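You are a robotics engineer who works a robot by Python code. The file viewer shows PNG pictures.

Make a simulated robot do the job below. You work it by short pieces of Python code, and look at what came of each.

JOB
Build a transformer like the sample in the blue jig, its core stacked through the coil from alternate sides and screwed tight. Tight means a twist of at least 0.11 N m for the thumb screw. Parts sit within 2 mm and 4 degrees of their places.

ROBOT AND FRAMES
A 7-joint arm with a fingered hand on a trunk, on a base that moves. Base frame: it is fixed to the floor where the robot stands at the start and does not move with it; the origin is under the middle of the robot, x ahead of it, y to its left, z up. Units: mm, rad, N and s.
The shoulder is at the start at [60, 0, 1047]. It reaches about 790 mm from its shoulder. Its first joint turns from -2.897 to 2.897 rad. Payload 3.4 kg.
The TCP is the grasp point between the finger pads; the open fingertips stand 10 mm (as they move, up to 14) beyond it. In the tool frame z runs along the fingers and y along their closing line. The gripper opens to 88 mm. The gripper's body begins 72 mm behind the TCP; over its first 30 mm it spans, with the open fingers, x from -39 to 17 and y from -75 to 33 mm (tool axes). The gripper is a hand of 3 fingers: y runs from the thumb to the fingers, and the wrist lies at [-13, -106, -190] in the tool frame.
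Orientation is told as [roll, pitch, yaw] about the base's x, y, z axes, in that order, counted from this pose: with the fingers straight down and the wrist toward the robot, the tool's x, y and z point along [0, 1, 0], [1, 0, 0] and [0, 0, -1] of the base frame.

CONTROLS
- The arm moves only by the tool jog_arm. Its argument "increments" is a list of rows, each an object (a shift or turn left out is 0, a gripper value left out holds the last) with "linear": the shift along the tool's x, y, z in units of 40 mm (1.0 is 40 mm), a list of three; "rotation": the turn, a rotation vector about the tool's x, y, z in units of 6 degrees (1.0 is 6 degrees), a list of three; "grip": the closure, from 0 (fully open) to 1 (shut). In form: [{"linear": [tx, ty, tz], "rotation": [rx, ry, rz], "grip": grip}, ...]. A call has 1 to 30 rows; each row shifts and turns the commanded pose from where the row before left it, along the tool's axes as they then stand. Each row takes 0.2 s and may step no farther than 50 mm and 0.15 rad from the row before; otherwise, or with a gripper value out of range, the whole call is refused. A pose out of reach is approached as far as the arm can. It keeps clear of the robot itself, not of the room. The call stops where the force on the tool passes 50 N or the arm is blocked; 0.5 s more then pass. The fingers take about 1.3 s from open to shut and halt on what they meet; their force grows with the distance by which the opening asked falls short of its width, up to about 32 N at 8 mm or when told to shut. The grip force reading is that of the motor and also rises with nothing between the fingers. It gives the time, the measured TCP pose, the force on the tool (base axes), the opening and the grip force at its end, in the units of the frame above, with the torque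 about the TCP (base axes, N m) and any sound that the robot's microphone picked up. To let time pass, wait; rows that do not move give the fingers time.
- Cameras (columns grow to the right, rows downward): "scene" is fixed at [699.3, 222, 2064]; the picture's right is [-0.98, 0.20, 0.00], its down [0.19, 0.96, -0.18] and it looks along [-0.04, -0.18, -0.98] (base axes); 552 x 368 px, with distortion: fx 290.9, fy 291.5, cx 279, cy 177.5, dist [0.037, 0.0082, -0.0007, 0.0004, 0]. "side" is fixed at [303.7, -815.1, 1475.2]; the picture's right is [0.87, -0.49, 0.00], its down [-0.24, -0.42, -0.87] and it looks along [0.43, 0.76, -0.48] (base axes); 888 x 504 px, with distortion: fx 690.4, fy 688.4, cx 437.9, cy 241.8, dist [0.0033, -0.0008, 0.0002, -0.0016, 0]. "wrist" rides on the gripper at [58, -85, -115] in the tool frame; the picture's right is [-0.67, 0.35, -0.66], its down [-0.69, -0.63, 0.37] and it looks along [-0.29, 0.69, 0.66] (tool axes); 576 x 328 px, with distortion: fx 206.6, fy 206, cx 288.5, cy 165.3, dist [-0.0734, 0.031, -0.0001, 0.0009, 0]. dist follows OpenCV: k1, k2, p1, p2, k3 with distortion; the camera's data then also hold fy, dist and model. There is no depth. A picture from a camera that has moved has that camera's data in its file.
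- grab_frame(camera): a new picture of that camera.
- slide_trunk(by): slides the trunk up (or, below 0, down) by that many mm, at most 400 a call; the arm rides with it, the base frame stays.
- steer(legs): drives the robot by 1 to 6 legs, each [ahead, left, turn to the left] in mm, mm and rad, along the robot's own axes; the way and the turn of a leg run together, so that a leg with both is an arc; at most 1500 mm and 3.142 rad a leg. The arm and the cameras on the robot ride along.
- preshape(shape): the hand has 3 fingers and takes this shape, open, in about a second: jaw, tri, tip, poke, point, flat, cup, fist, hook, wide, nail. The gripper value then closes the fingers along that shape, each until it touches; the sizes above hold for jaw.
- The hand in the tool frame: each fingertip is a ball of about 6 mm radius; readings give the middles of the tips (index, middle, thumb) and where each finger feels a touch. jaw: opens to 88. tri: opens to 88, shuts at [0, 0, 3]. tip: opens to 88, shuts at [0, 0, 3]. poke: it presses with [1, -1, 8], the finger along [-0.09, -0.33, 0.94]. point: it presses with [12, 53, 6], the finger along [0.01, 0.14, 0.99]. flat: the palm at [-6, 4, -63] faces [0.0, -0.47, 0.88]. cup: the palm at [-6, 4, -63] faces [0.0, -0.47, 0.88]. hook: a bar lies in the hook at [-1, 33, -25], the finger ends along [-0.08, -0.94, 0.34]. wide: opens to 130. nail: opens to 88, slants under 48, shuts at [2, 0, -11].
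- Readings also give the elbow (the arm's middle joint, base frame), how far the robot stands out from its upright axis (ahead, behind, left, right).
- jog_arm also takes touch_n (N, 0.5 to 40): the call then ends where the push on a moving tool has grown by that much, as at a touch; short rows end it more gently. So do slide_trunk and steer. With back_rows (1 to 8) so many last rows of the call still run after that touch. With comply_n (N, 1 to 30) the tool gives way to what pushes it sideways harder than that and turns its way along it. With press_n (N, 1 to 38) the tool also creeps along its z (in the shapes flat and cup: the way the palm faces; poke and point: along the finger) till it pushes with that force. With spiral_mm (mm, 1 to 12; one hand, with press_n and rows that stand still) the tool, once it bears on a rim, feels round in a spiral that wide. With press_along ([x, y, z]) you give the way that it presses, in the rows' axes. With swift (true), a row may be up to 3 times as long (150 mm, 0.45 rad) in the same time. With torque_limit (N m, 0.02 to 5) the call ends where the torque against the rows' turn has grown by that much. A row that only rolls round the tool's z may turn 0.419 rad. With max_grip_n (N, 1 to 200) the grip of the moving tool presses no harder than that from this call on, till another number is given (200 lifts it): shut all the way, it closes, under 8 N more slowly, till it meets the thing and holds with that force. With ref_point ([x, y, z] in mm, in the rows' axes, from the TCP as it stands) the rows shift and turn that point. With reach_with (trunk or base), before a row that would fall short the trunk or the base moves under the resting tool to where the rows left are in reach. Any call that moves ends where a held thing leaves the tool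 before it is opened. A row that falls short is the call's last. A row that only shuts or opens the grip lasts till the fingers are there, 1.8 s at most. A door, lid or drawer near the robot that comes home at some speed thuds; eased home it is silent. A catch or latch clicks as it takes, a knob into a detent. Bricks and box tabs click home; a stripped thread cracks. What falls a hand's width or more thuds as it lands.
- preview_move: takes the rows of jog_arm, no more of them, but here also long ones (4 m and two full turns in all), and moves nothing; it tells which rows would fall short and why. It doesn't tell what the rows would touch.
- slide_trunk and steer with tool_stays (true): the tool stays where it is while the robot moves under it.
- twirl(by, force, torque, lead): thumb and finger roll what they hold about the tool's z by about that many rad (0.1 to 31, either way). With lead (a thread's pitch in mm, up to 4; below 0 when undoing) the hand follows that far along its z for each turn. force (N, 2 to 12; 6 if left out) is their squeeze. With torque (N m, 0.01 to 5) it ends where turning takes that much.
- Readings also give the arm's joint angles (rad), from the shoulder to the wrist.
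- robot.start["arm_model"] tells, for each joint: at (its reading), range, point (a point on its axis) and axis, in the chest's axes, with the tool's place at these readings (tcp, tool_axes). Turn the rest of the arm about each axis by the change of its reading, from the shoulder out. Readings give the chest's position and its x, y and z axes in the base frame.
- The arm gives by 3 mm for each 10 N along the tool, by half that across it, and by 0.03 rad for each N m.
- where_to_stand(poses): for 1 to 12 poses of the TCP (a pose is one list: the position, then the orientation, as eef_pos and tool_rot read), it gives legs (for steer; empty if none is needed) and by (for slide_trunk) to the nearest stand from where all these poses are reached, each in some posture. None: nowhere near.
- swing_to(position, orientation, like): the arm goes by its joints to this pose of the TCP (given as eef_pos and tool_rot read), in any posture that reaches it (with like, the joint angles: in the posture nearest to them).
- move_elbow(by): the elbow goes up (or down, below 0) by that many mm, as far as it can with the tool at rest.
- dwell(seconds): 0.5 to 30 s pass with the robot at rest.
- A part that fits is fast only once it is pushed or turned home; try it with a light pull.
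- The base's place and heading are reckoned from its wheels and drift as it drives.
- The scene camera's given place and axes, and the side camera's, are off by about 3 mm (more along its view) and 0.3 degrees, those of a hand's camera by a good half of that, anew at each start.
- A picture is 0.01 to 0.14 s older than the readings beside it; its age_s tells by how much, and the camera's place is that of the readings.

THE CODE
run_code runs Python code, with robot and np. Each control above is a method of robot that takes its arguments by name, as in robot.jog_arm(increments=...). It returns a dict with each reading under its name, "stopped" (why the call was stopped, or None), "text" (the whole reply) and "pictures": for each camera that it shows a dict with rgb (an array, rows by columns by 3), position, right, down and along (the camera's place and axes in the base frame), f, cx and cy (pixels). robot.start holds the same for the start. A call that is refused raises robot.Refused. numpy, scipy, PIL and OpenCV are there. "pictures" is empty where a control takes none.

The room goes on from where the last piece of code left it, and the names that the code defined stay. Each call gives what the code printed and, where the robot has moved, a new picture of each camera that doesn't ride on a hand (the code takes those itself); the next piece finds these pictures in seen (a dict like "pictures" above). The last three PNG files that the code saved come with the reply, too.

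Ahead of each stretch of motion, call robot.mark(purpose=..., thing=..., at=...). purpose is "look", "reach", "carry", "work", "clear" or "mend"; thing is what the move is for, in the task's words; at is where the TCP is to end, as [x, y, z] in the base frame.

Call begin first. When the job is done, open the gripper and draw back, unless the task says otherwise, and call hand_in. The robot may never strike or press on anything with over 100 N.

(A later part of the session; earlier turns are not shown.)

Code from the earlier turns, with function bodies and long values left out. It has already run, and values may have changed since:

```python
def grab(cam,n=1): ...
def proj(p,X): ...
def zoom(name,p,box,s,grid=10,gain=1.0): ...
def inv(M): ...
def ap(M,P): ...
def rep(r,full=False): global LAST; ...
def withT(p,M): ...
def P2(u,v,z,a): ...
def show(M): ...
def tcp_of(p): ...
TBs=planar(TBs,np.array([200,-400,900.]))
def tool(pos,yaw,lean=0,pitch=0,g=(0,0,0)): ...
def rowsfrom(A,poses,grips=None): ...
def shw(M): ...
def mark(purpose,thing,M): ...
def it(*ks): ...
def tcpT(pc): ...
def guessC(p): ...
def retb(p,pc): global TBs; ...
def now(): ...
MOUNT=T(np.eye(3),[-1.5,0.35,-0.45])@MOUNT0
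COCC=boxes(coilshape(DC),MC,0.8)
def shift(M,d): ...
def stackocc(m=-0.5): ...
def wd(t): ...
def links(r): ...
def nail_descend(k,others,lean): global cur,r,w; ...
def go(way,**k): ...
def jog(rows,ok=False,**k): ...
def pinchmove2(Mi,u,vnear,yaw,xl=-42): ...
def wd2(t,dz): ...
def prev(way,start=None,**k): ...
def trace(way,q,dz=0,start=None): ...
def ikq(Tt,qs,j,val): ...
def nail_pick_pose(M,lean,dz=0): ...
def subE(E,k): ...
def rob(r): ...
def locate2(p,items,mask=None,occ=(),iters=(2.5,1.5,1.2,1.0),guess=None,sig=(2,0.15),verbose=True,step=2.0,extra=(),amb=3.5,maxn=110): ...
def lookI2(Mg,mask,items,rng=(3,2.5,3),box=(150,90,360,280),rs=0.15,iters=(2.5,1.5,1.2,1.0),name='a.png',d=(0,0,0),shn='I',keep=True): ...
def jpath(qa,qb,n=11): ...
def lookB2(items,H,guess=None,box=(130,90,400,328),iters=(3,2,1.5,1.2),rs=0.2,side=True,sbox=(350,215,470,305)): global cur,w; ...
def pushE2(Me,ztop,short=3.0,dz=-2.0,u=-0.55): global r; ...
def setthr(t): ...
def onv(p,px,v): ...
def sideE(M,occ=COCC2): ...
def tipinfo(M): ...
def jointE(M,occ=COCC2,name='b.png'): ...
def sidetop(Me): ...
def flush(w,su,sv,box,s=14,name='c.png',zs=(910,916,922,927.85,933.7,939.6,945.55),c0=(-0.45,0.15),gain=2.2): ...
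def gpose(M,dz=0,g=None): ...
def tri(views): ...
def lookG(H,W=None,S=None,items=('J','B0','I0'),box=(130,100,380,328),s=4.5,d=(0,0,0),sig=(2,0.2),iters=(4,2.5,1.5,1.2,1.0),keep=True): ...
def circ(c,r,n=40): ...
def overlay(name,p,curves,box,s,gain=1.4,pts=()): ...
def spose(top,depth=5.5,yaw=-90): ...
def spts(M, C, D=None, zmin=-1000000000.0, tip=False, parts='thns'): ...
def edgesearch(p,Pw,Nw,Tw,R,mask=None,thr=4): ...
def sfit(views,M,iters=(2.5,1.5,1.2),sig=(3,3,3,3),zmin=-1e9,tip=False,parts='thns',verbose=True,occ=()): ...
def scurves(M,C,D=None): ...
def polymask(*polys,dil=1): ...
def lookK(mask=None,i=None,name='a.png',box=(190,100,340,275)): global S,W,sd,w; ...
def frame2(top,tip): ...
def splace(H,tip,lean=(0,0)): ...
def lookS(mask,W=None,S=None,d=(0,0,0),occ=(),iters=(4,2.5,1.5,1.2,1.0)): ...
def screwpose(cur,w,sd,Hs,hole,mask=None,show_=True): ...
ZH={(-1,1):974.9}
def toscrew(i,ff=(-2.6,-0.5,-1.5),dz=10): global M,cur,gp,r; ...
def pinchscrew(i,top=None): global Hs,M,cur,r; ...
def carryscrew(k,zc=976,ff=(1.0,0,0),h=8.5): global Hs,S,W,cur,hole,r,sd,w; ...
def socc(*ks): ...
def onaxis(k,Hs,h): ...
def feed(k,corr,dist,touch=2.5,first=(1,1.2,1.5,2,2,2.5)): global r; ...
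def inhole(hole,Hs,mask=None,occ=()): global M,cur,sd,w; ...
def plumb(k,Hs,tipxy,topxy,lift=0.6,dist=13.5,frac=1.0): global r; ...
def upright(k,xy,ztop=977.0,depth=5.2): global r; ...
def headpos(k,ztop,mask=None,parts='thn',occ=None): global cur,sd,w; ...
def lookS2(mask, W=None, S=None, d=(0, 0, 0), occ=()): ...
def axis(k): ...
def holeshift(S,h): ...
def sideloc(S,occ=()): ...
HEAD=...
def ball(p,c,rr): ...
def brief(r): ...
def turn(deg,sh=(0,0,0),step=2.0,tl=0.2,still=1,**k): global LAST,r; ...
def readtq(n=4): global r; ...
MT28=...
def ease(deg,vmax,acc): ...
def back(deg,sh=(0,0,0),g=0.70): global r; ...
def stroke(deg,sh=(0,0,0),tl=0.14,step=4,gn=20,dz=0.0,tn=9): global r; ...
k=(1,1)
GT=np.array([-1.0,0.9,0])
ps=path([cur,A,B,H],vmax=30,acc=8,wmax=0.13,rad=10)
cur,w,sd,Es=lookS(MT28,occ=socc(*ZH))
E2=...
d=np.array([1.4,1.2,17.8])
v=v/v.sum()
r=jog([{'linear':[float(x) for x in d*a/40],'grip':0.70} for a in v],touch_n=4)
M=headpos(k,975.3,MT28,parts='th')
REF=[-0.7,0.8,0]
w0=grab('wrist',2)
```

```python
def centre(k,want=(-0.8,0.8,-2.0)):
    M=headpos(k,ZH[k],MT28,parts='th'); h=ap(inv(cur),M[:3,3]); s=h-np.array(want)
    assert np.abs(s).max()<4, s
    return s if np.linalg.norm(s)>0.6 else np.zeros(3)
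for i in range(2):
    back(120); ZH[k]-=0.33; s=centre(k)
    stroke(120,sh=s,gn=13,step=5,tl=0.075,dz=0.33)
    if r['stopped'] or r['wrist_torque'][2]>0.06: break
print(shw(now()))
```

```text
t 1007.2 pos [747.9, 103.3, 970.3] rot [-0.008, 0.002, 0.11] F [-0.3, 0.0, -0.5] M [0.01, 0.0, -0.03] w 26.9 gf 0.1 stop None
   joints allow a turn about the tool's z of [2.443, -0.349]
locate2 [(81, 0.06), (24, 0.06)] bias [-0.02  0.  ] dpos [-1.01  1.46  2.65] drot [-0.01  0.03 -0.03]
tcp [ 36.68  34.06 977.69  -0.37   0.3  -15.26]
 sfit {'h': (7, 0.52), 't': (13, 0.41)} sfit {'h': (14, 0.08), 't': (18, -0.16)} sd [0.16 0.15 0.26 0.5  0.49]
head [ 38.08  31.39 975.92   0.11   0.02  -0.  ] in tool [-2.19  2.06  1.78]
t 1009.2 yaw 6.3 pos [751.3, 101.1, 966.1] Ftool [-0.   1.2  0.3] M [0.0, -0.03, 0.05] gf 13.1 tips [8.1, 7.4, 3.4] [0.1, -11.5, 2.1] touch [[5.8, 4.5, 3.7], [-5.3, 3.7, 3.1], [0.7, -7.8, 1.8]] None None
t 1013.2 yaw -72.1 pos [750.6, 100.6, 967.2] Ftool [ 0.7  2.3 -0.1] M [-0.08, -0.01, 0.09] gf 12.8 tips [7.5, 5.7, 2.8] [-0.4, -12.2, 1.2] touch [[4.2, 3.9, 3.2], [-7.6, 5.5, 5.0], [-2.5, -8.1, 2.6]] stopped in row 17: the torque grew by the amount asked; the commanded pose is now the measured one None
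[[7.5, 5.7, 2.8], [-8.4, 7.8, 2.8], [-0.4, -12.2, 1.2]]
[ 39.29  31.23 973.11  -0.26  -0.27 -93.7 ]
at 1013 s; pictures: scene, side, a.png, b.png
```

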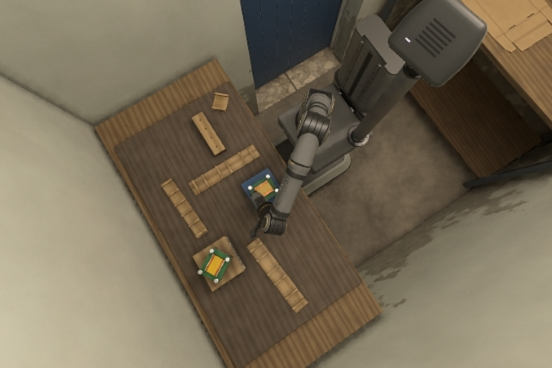

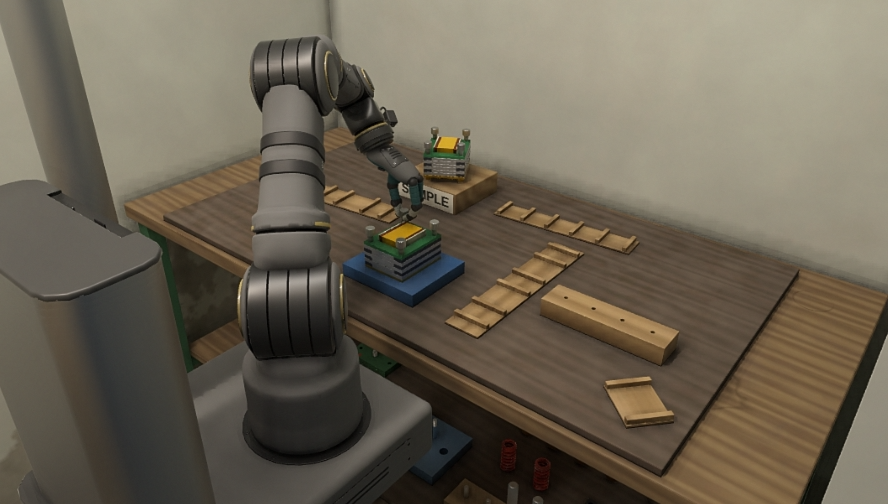

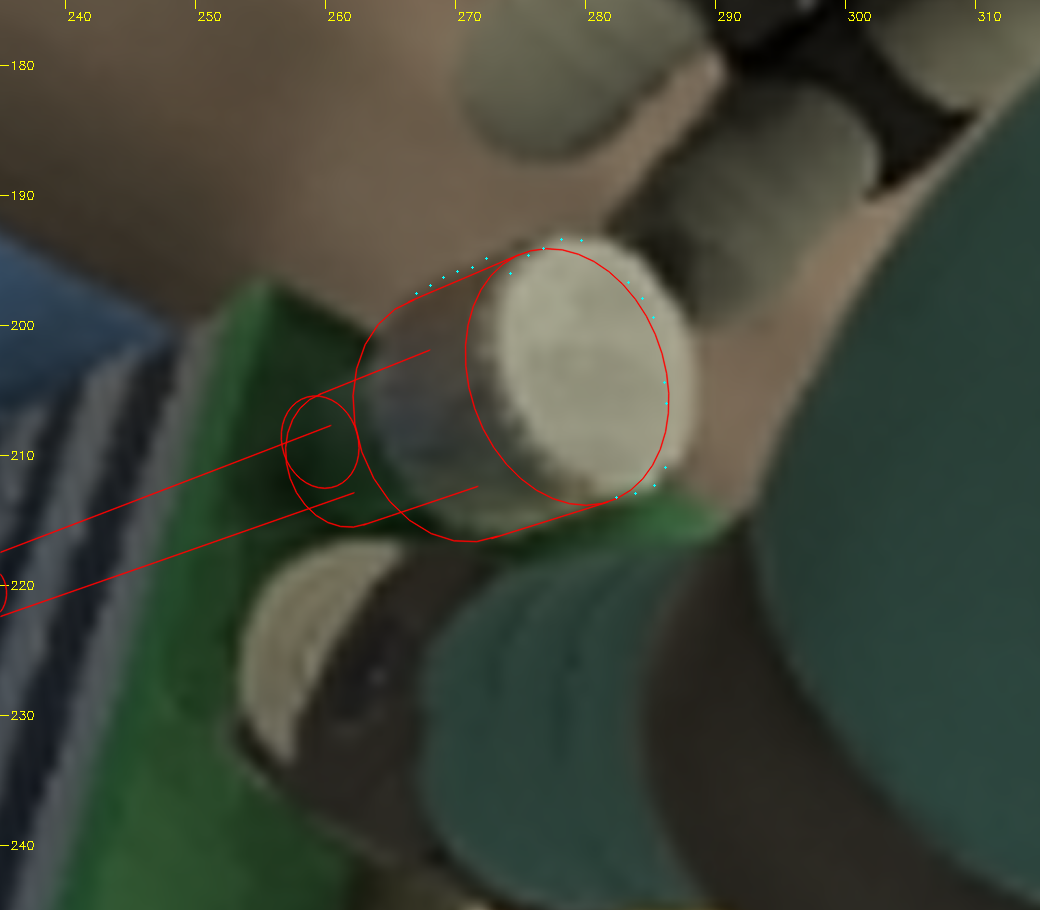

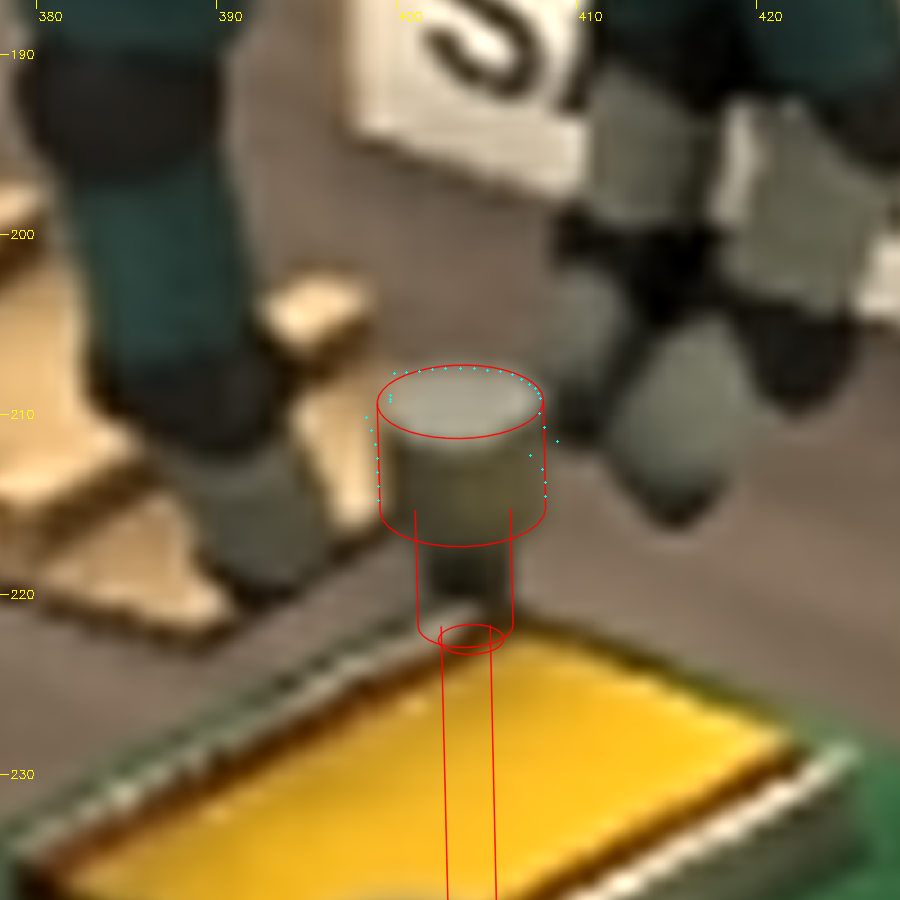

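```python
W=grab('wrist',10); S=grab('side',10)
zoom('a.png',W,(215,135,335,255),8,gain=1.4); zoom('b.png',S,(375,180,445,250),14,gain=1.4)
print(COCC); 
a=inv(TBs)@tcp_of(W); print(shw(a))
```

```text
[(array([[  1.  ,   0.  ,   0.  ,  -0.01],
       [ -0.  ,   1.  ,   0.  ,  -0.08],
       [  0.  ,   0.  ,   1.  , 960.9 ],
       [  0.  ,   0.  ,   0.  ,   1.  ]]), (np.float64(-31.366019307576078), np.float64(31.366019307576078), np.float64(-24.01720926320589), np.float64(24.01720926320589), np.float64(-64.7839746438707), 0))]
[ 39.29  31.23 973.11  -0.26  -0.27 -93.7 ]
at 1013 s; pictures: a.png, b.png
```

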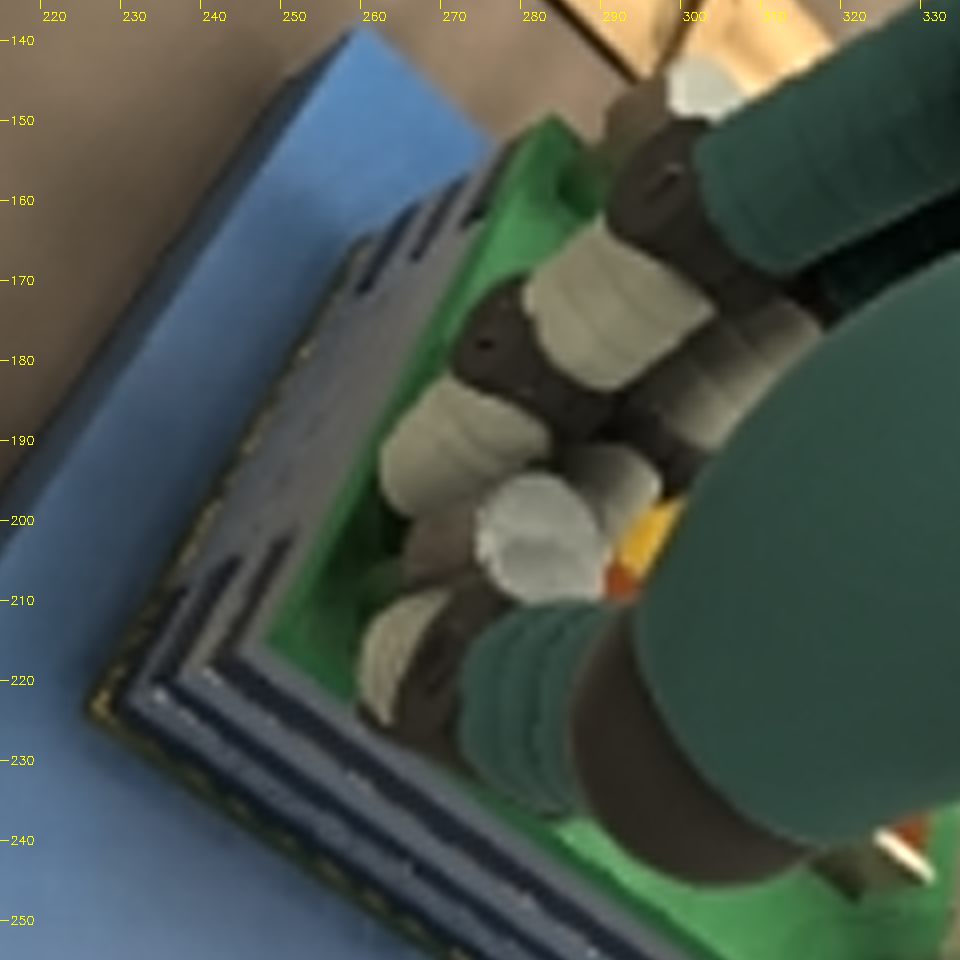

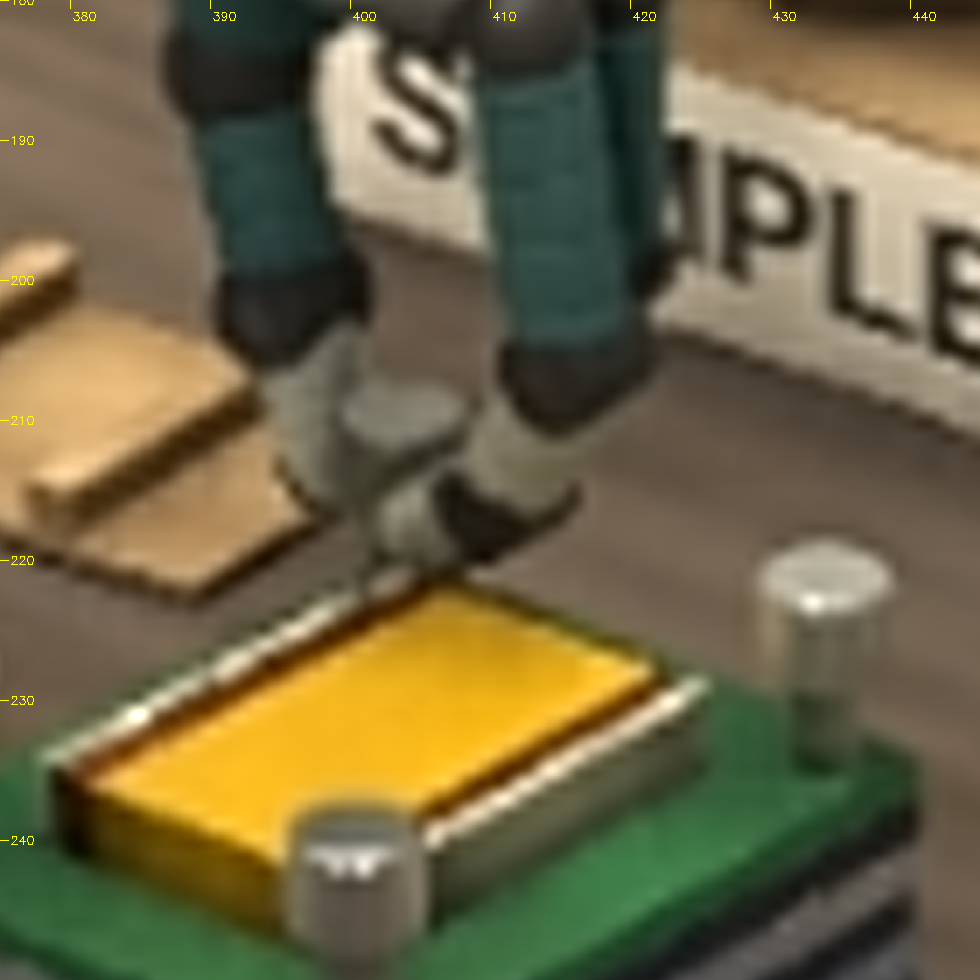

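```python
MTC=polymask([(261,193),(270,180),(272,170),(281,168),(292,150),(345,120),(576,120),(576,328),(300,250),(272,238),(258,224),(259,208),(264,200)],dil=1)
for d in ([0,0,0],[1,-1,-3]):
    g=shift(guessC(W),d)
    w,Es=locate2(W,it('J','G'),MTC,occ=COCC+stackocc()+socc(*ZH),guess=g,sig=(2,0.2),iters=(4,2.5,1.5,1.2,1.0)); print(shw(tcpT(w)))
sd=sideloc(S)
overlay('a.png',w,scurves(P2(*HEAD[k],974.7,0),w['position'])+scurves(P2(*HEAD[(1,-1)],974.1,0),w['position']),(215,135,335,255),8)
```

```text
locate2 [(168, 0.06), (16, 0.52)] bias [0.06 0.  ] dpos [ 1.14 -0.9  -4.12] drot [ 0.05 -0.17 -0.  ]
[ 40.77  30.45 968.71  -0.09  -0.2  -93.7 ]
locate2 [(168, 0.05), (16, 0.6)] bias [0.03 0.  ] dpos [ 0.31  0.11 -1.54] drot [ 0.02 -0.1  -0.02]
[ 40.77  30.4  968.44  -0.16  -0.25 -93.72]
at 1013 s; pictures: a.png
```

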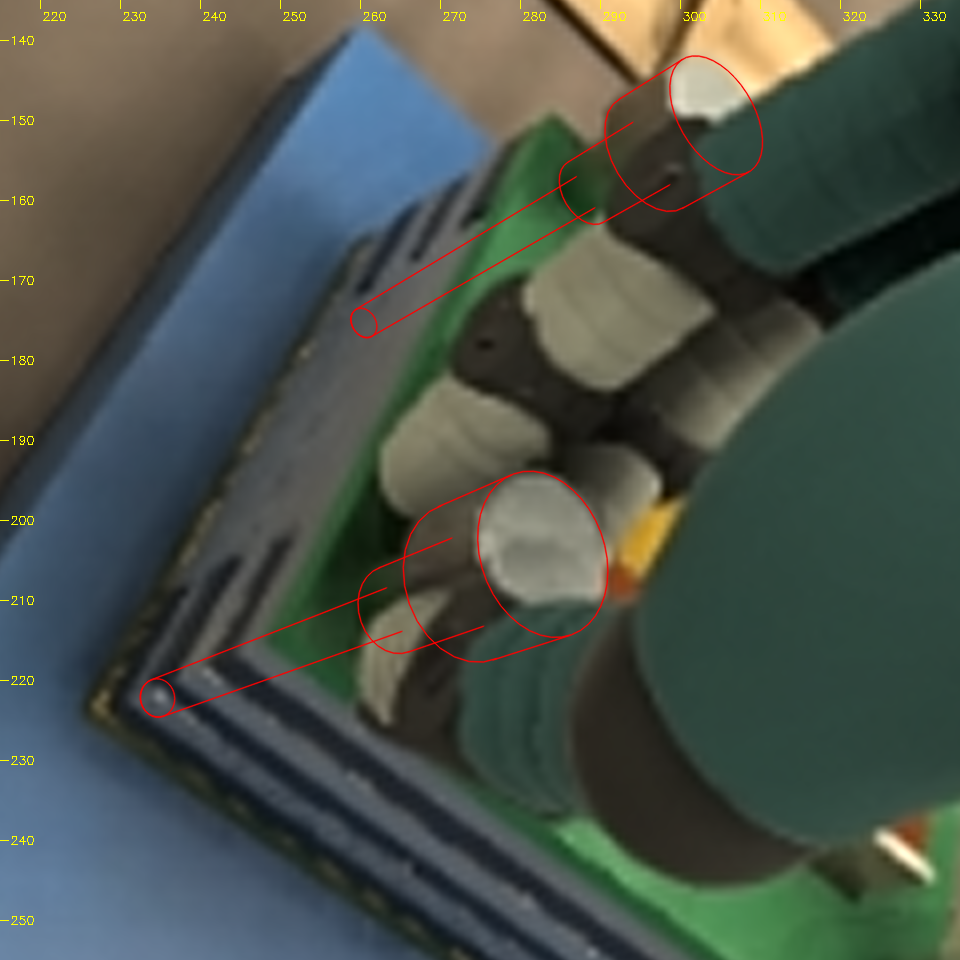

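```python
cur=retb(W,w)
def centre2(k,zt,want=(-0.8,0.8,-2.0),show_=True):
    # head in the tool frame from the wrist picture alone; zt = its height in the tool frame
    W=grab('wrist',8); C=inv(TBs)@tcp_of(W); pc=withT(W,C@MOUNT)
    best=None
    for d0 in ([0,0],[1.5,0],[-1.5,0],[0,1.5],[0,-1.5]):
        M0=P2(*ap(C,np.array([want[0]+d0[0],want[1]+d0[1],zt])),0)
        M,E=sfit([(pc,MT28,1)],M0,parts='th',iters=(3,2,1.2,1.2),sig=(3,3,0.02,0.1),zmin=952,verbose=False)
        rr=((E[0]['m']-proj(pc,ap(M,E[0]['P'])))*E[0]['n']).sum(1); sc=(np.abs(rr)<0.4).sum()
        if best is None or sc>best[0]: best=(sc,M,E)
    sc,M,E=best; h=ap(inv(C),M[:3,3]); print('head in tool',h,'inliers',sc,'tcp by reading',shw(C),'zt by reading',round(C[2,3]-ZH[k],2))
    overlay('a.png',pc,scurves(M,pc['position']),(235,175,315,245),13,pts=E[0]['m'])
    return h-np.array(want)
mark('work','thumb screw',tool([*HEAD[k],972.7],-30,0,0,GT))
v=ease(-62,11,4)
rows=[{'linear':[0,0,-2.5/40],'grip':0.86},{'linear':[0,-1.2/40,-1.7/40],'grip':0.70}]+[{'rotation':[0,0,float(a)/6]} for a in v]
r=robot.jog_arm(increments=rows,ref_point=REF,touch_n=6); rep(r)
ZH[k]=974.7
s=centre2(k,-2.0); print(s)
```

```text
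t 1015.6 pos [750.0, 101.9, 972.2] rot [-0.005, -0.004, -0.177] F [-0.1, 0.1, 0.5] M [-0.02, -0.01, 0.0] w 27.6 gf 0.0 stop None
   joints allow a turn about the tool's z of [2.269, -0.698]
head in tool [-0.35 -1.31 -2.  ] inliers 19 tcp by reading [ 40.45  33.18 974.05  -0.29  -0.05 -31.86] zt by reading -0.65
[ 0.45 -2.11 -0.  ]
at 1016 s; pictures: scene, side, a.png
```

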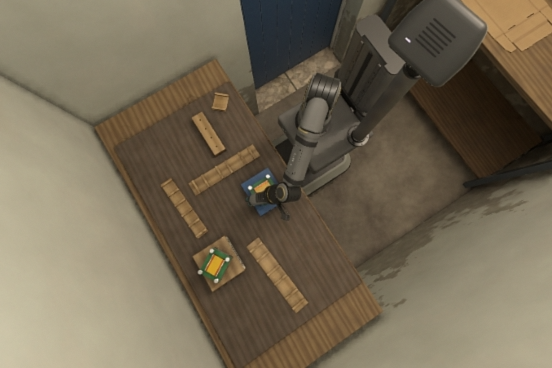

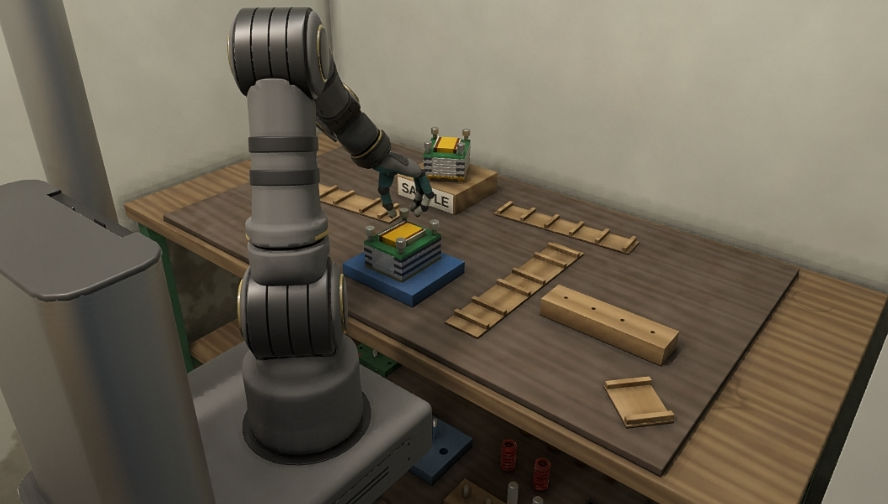

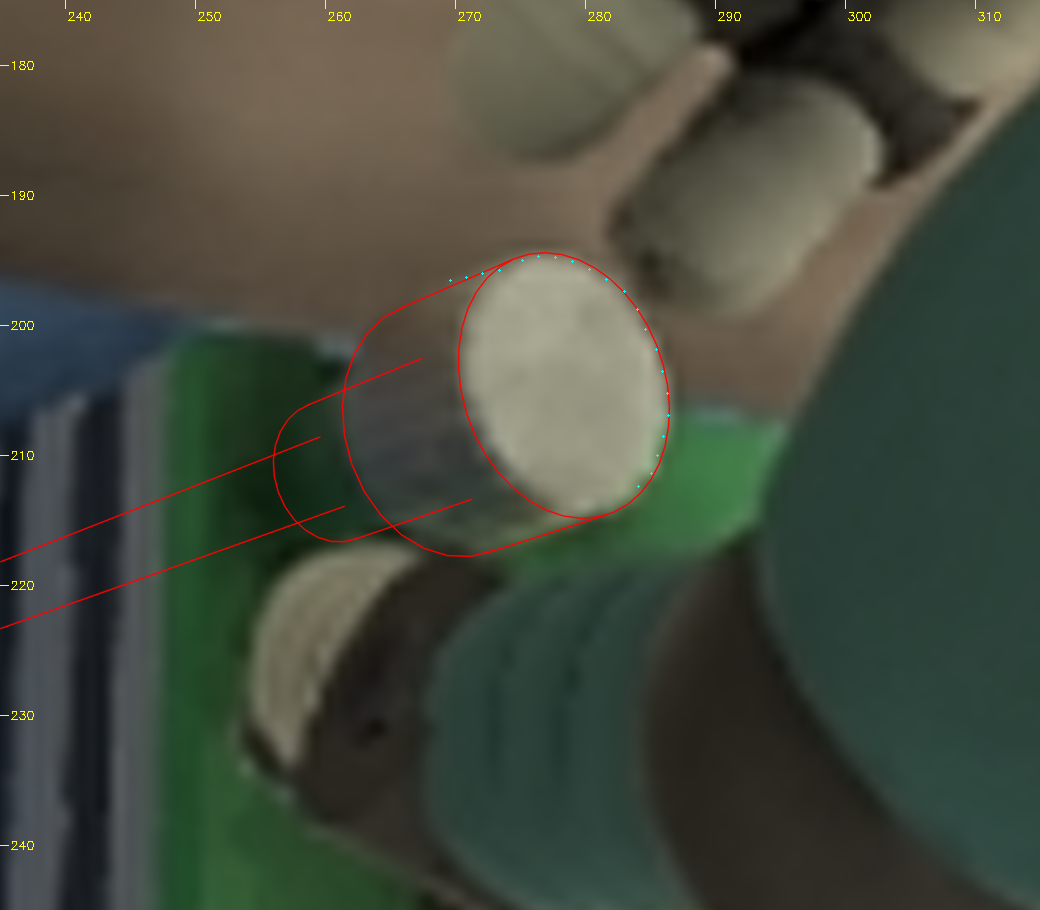

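```python
REF=[-1.0,0.9,0]
stroke(90,sh=(0.6,-1.8,0.3),gn=17,step=5,tl=0.10,dz=0.2); readtq(2); print(shw(now()))
w0=grab('wrist',2); zoom('a.png',w0,(220,140,340,260),8,gain=1.4)
```

```text
t 1017.4 yaw -10.3 pos [748.0, 102.8, 970.9] Ftool [ 0.1 -0.3  0.8] M [-0.02, -0.01, 0.02] gf 12.5 tips [7.2, 7.9, 3.7] [0.1, -9.5, 2.4] touch [[4.4, 5.1, 3.1], [-6.1, 6.4, 3.9], [0.0, -5.5, 2.3]] None None
t 1021.5 yaw -100.2 pos [751.0, 102.9, 970.0] Ftool [ 4.2 -2.6  0.2] M [-0.02, 0.01, 0.02] gf 17.0 tips [6.3, 7.1, 3.3] [-1.9, -10.4, 0.6] touch [[4.3, 5.0, 3.2], [-6.0, 6.9, 3.1], [-1.2, -6.2, 1.4]] None None
[[6.3, 7.1, 3.3], [-8.2, 9.8, 2.4], [-1.9, -10.4, 0.6]]
t 1022.0 yaw -100.2 pos [751.0, 102.8, 970.0] Ftool [ 4.2 -2.2  0.2] M [-0.01, -0.01, 0.01] gf 16.9 tips [6.3, 7.1, 3.3] [-1.9, -10.4, 0.6] touch [[4.3, 4.8, 3.0], [-6.3, 7.0, 3.4], [-1.9, -5.8, 0.7]] None None
Mz [-0.03, 0.01] -0.01
[  42.     33.6   972.61    0.02   -0.38 -121.97]
at 1022 s; pictures: scene, side, a.png
```

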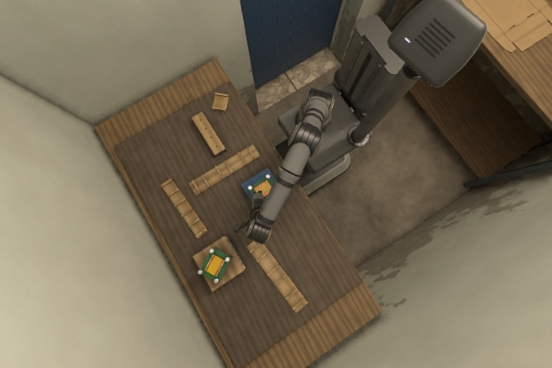

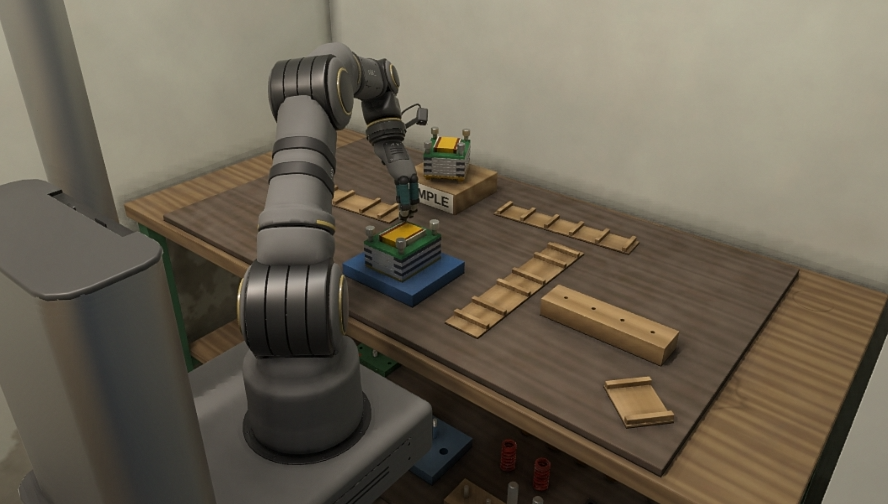

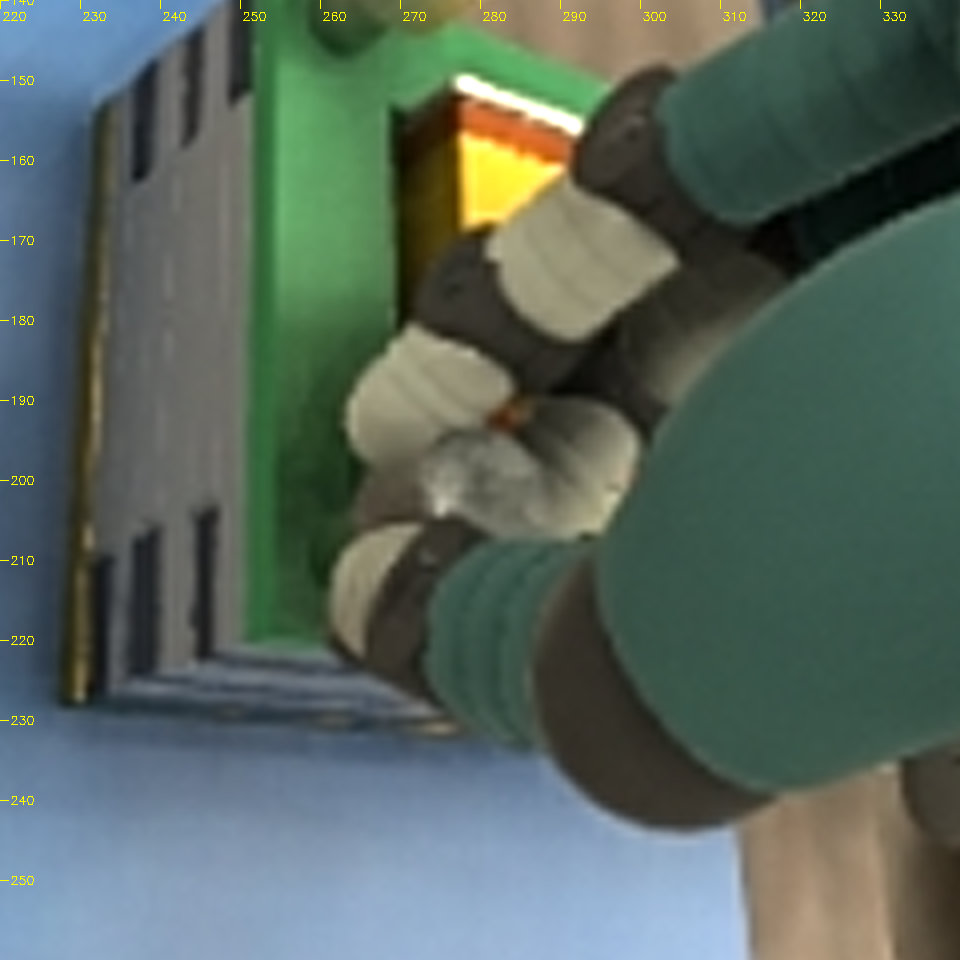

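```python
back(105); ZH[k]=974.45
s=centre2(k,-1.8,want=(-1.1,0.8,-1.9)); print(s)
assert np.abs(s).max()<2.5
stroke(110,sh=s,gn=17,step=5,tl=0.10,dz=0.25); readtq(2); print(shw(now()))
w0=grab('wrist',2); zoom('b.png',w0,(220,140,340,260),8,gain=1.4)
```

```text
t 1026.4 pos [747.3, 102.2, 970.1] rot [-0.002, 0.002, 0.083] F [-0.1, 0.4, 0.4] M [0.0, 0.02, -0.04] w 28.4 gf 0.0 stop None
   joints allow a turn about the tool's z of [2.443, -0.349]
head in tool [-1.07  1.55 -1.81] inliers 22 tcp by reading [ 38.69  34.96 973.05  -0.13   0.38 -16.88] zt by reading -1.4
[0.03 0.75 0.09]
t 1028.4 yaw 4.8 pos [747.7, 103.3, 971.8] Ftool [ 0.5 -0.3  0.2] M [-0.05, -0.03, 0.01] gf 11.8 tips [7.5, 6.4, 2.9] [-0.1, -10.0, 1.6] touch [[4.4, 5.0, 2.5], [-7.3, 7.1, 3.2], [-0.9, -6.4, 2.0]] None None
t 1033.2 yaw -105.0 pos [750.8, 102.7, 970.7] Ftool [ 1.9 -0.7 -0.8] M [-0.03, -0.03, 0.02] gf 11.9 tips [8.0, 6.9, 3.0] [0.1, -10.4, 2.4] touch [[5.0, 4.1, 2.8], [-5.0, 5.9, 4.1], [0.1, -5.9, 2.1]] None None
[[8.0, 6.9, 3.0], [-6.4, 10.2, 3.8], [0.1, -10.4, 2.4]]
t 1033.8 yaw -105.0 pos [750.8, 102.5, 970.6] Ftool [ 1.3  0.1 -0.4] M [-0.04, 0.01, 0.04] gf 11.6 tips [8.0, 6.9, 3.0] [0.1, -10.4, 2.4] touch [[5.4, 4.7, 2.9], [-5.8, 7.2, 3.0], [0.0, -6.1, 1.2]] None None
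Mz [0.06, 0.04] 0.05
[  41.2    32.89  971.68   -0.03   -0.38 -126.62]
at 1034 s; pictures: scene, side, a.png, b.png
```

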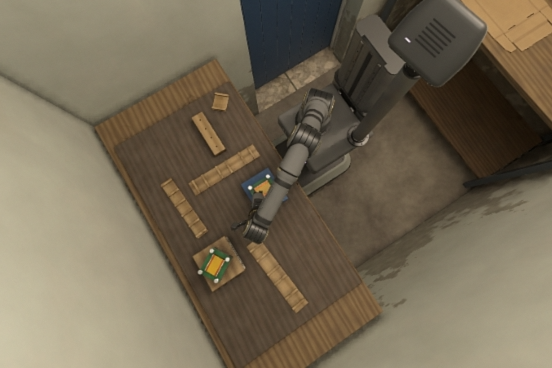

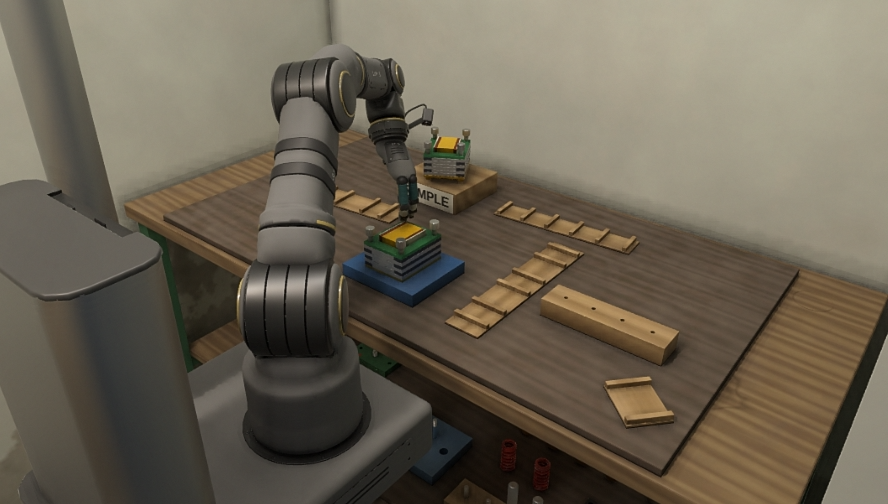

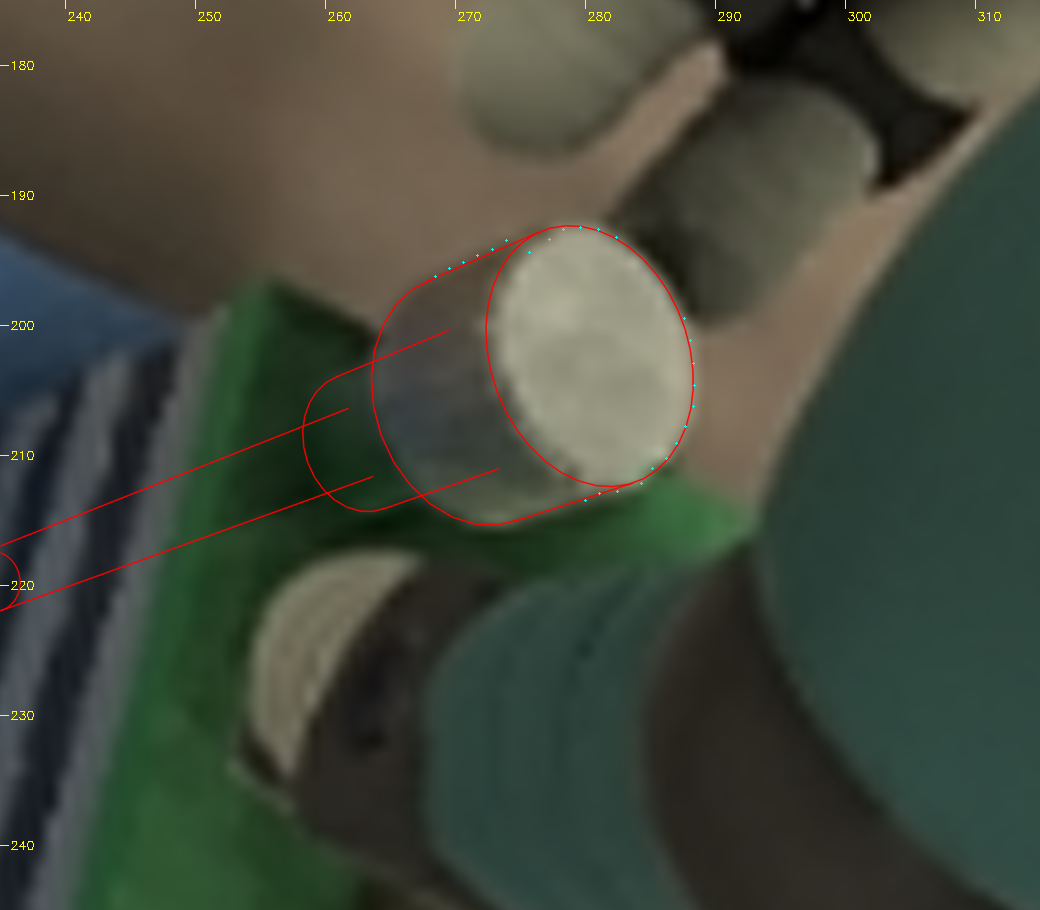

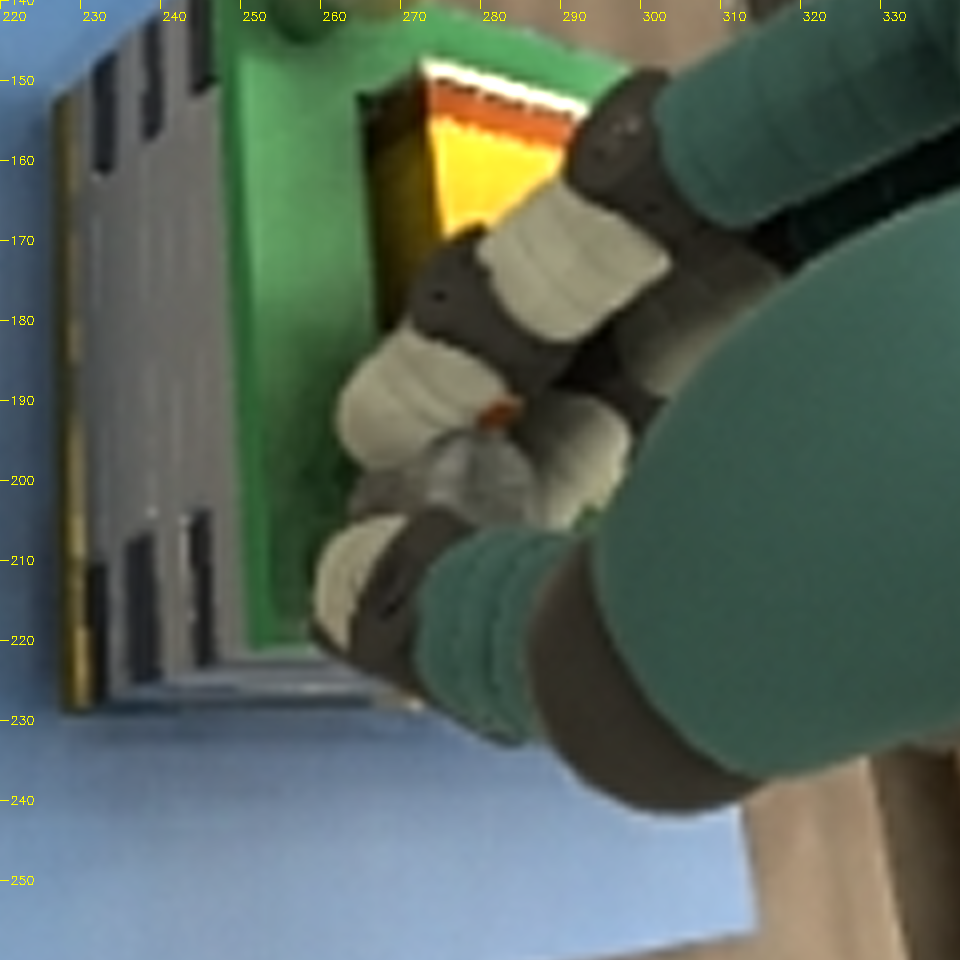

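```python
back(110); ZH[k]=974.15
s=centre2(k,-1.8,want=(-1.3,0.8,-1.8)); print(s)
assert np.abs(s).max()<2.5
stroke(75,sh=s if np.linalg.norm(s)>0.5 else (0,0,0),gn=19,step=5,tl=0.14,dz=0.1); readtq(2); print(shw(now()))
w0=grab('wrist',2); zoom('b.png',w0,(220,140,340,260),8,gain=1.4)
```

```text
t 1038.2 pos [748.6, 103.8, 970.7] rot [-0.007, 0.0, 0.086] F [0.8, 0.1, -0.3] M [-0.01, 0.0, 0.01] w 26.1 gf 0.1 stop None
   joints allow a turn about the tool's z of [2.443, -0.349]
head in tool [-1.24  0.13 -1.8 ] inliers 19 tcp by reading [ 39.93  33.63 972.17  -0.49   0.14 -16.88] zt by reading -1.98
[ 0.06 -0.67  0.  ]
t 1039.8 yaw 4.7 pos [747.4, 102.2, 971.6] Ftool [ 0.1 -1.1 -1.1] M [-0.04, -0.07, 0.0] gf 16.0 tips [6.3, 9.9, 2.7] [1.1, -9.5, 0.9] touch [[3.9, 7.6, 2.3], [-4.8, 8.4, 4.9], [0.5, -5.4, 1.6]] None None
t 1043.2 yaw -69.9 pos [749.2, 103.6, 972.2] Ftool [-0.1 -2.1 -0. ] M [-0.07, 0.07, -0.01] gf 19.2 tips [7.9, 7.8, 1.5] [1.0, -8.0, 1.2] touch [[4.7, 7.7, 2.0], [-4.5, 9.1, 6.1], [1.2, -4.4, 1.4]] None None
[[7.9, 7.8, 1.5], [-7.3, 10.6, 2.4], [1.0, -8.0, 1.2]]
t 1043.8 yaw -69.9 pos [749.1, 103.6, 972.2] Ftool [ 0.8 -2.  -1.4] M [-0.03, 0.04, -0.03] gf 19.1 tips [7.9, 7.8, 1.5] [1.0, -8.0, 1.2] touch [[4.4, 6.6, 1.7], [-4.0, 8.7, 6.4], [0.7, -4.6, 1.3]] None None
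Mz [-0.02, -0.03] -0.025
[ 38.57  34.5  972.08  -0.21  -0.46 -91.71]
at 1044 s; pictures: scene, side, a.png, b.png
```

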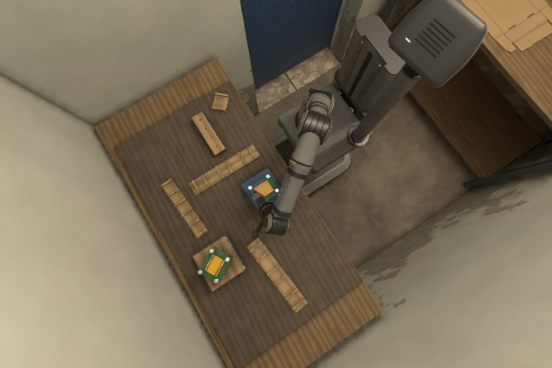

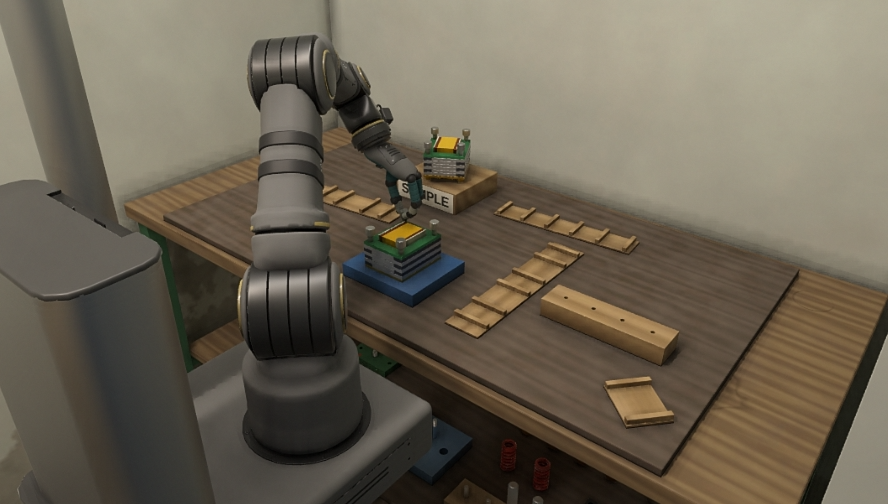

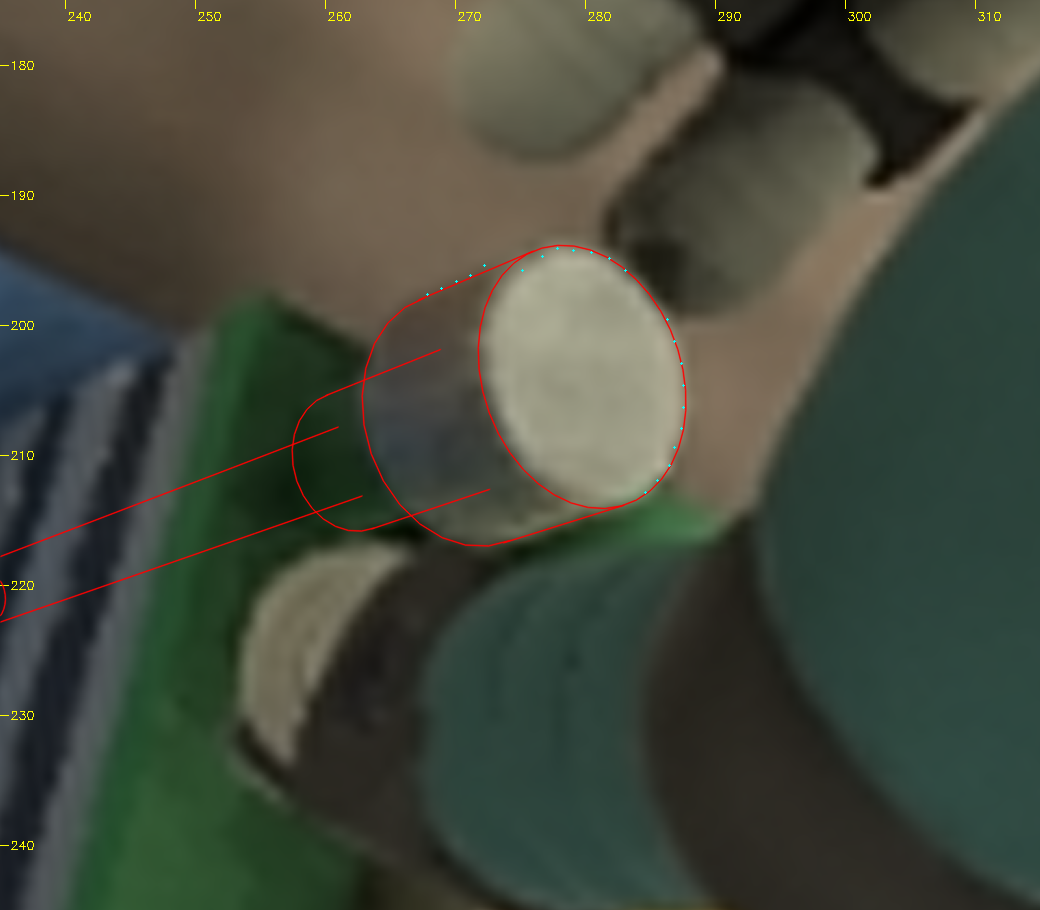

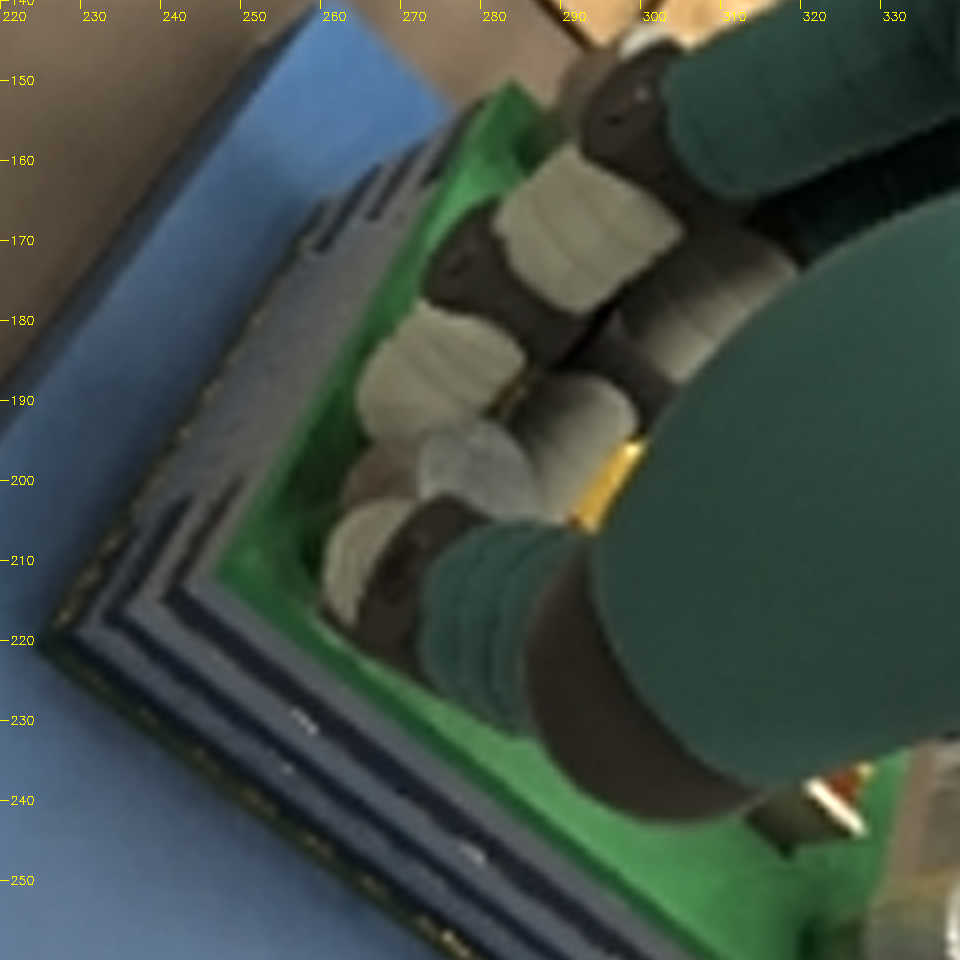

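```python
r=turn(45,sh=(0,0,0.1),step=5,tl=0.13,still=0,touch_n=9,ref_point=REF); print(r['fingertips']); readtq(2); print(shw(now()))
W=grab('wrist',10); S=grab('side',10)
w,Es=locate2(W,it('J','G'),MTC,occ=COCC+stackocc()+socc(*ZH),guess=guessC(W),sig=(2,0.2),iters=(4,2.5,1.5,1.2,1.0)); print(shw(tcpT(w))); sd=sideloc(S)
overlay('a.png',w,scurves(P2(*HEAD[k],973.9,0),w['position']),(215,135,335,255),8)
```

```text
t 1046.0 yaw -114.9 pos [751.2, 102.5, 971.0] Ftool [ 3.7 -3.9 -0.5] M [-0.04, 0.01, 0.07] gf 19.2 tips [6.5, 6.8, 0.9] [-0.8, -9.3, 1.2] touch [[4.1, 6.2, 1.1], [-6.1, 7.8, 2.8], [-0.4, -5.3, 0.9]] None None
[[6.5, 6.8, 0.9], [-9.5, 11.2, 1.6], [-0.8, -9.3, 1.2]]
t 1046.6 yaw -115.0 pos [751.2, 102.6, 971.1] Ftool [ 3.6 -3.7 -1.7] M [0.01, -0.02, 0.06] gf 19.1 tips [6.9, 8.0, 0.2] [0.3, -9.7, 0.9] touch [[4.1, 4.7, 0.8], [-5.9, 7.5, 4.3], [0.2, -5.1, 1.0]] None None
Mz [0.05, 0.06] 0.055
[  41.19   33.7   973.56    0.02   -0.34 -136.83]
locate2 [(139, 0.15), (42, 0.32)] bias [-0.03  0.  ] dpos [ 0.05 -1.27 -0.77] drot [ 0.07 -0.16  0.08]
[  41.57   32.43  972.49    0.08   -0.18 -136.75]
at 1047 s; pictures: scene, side, a.png
```

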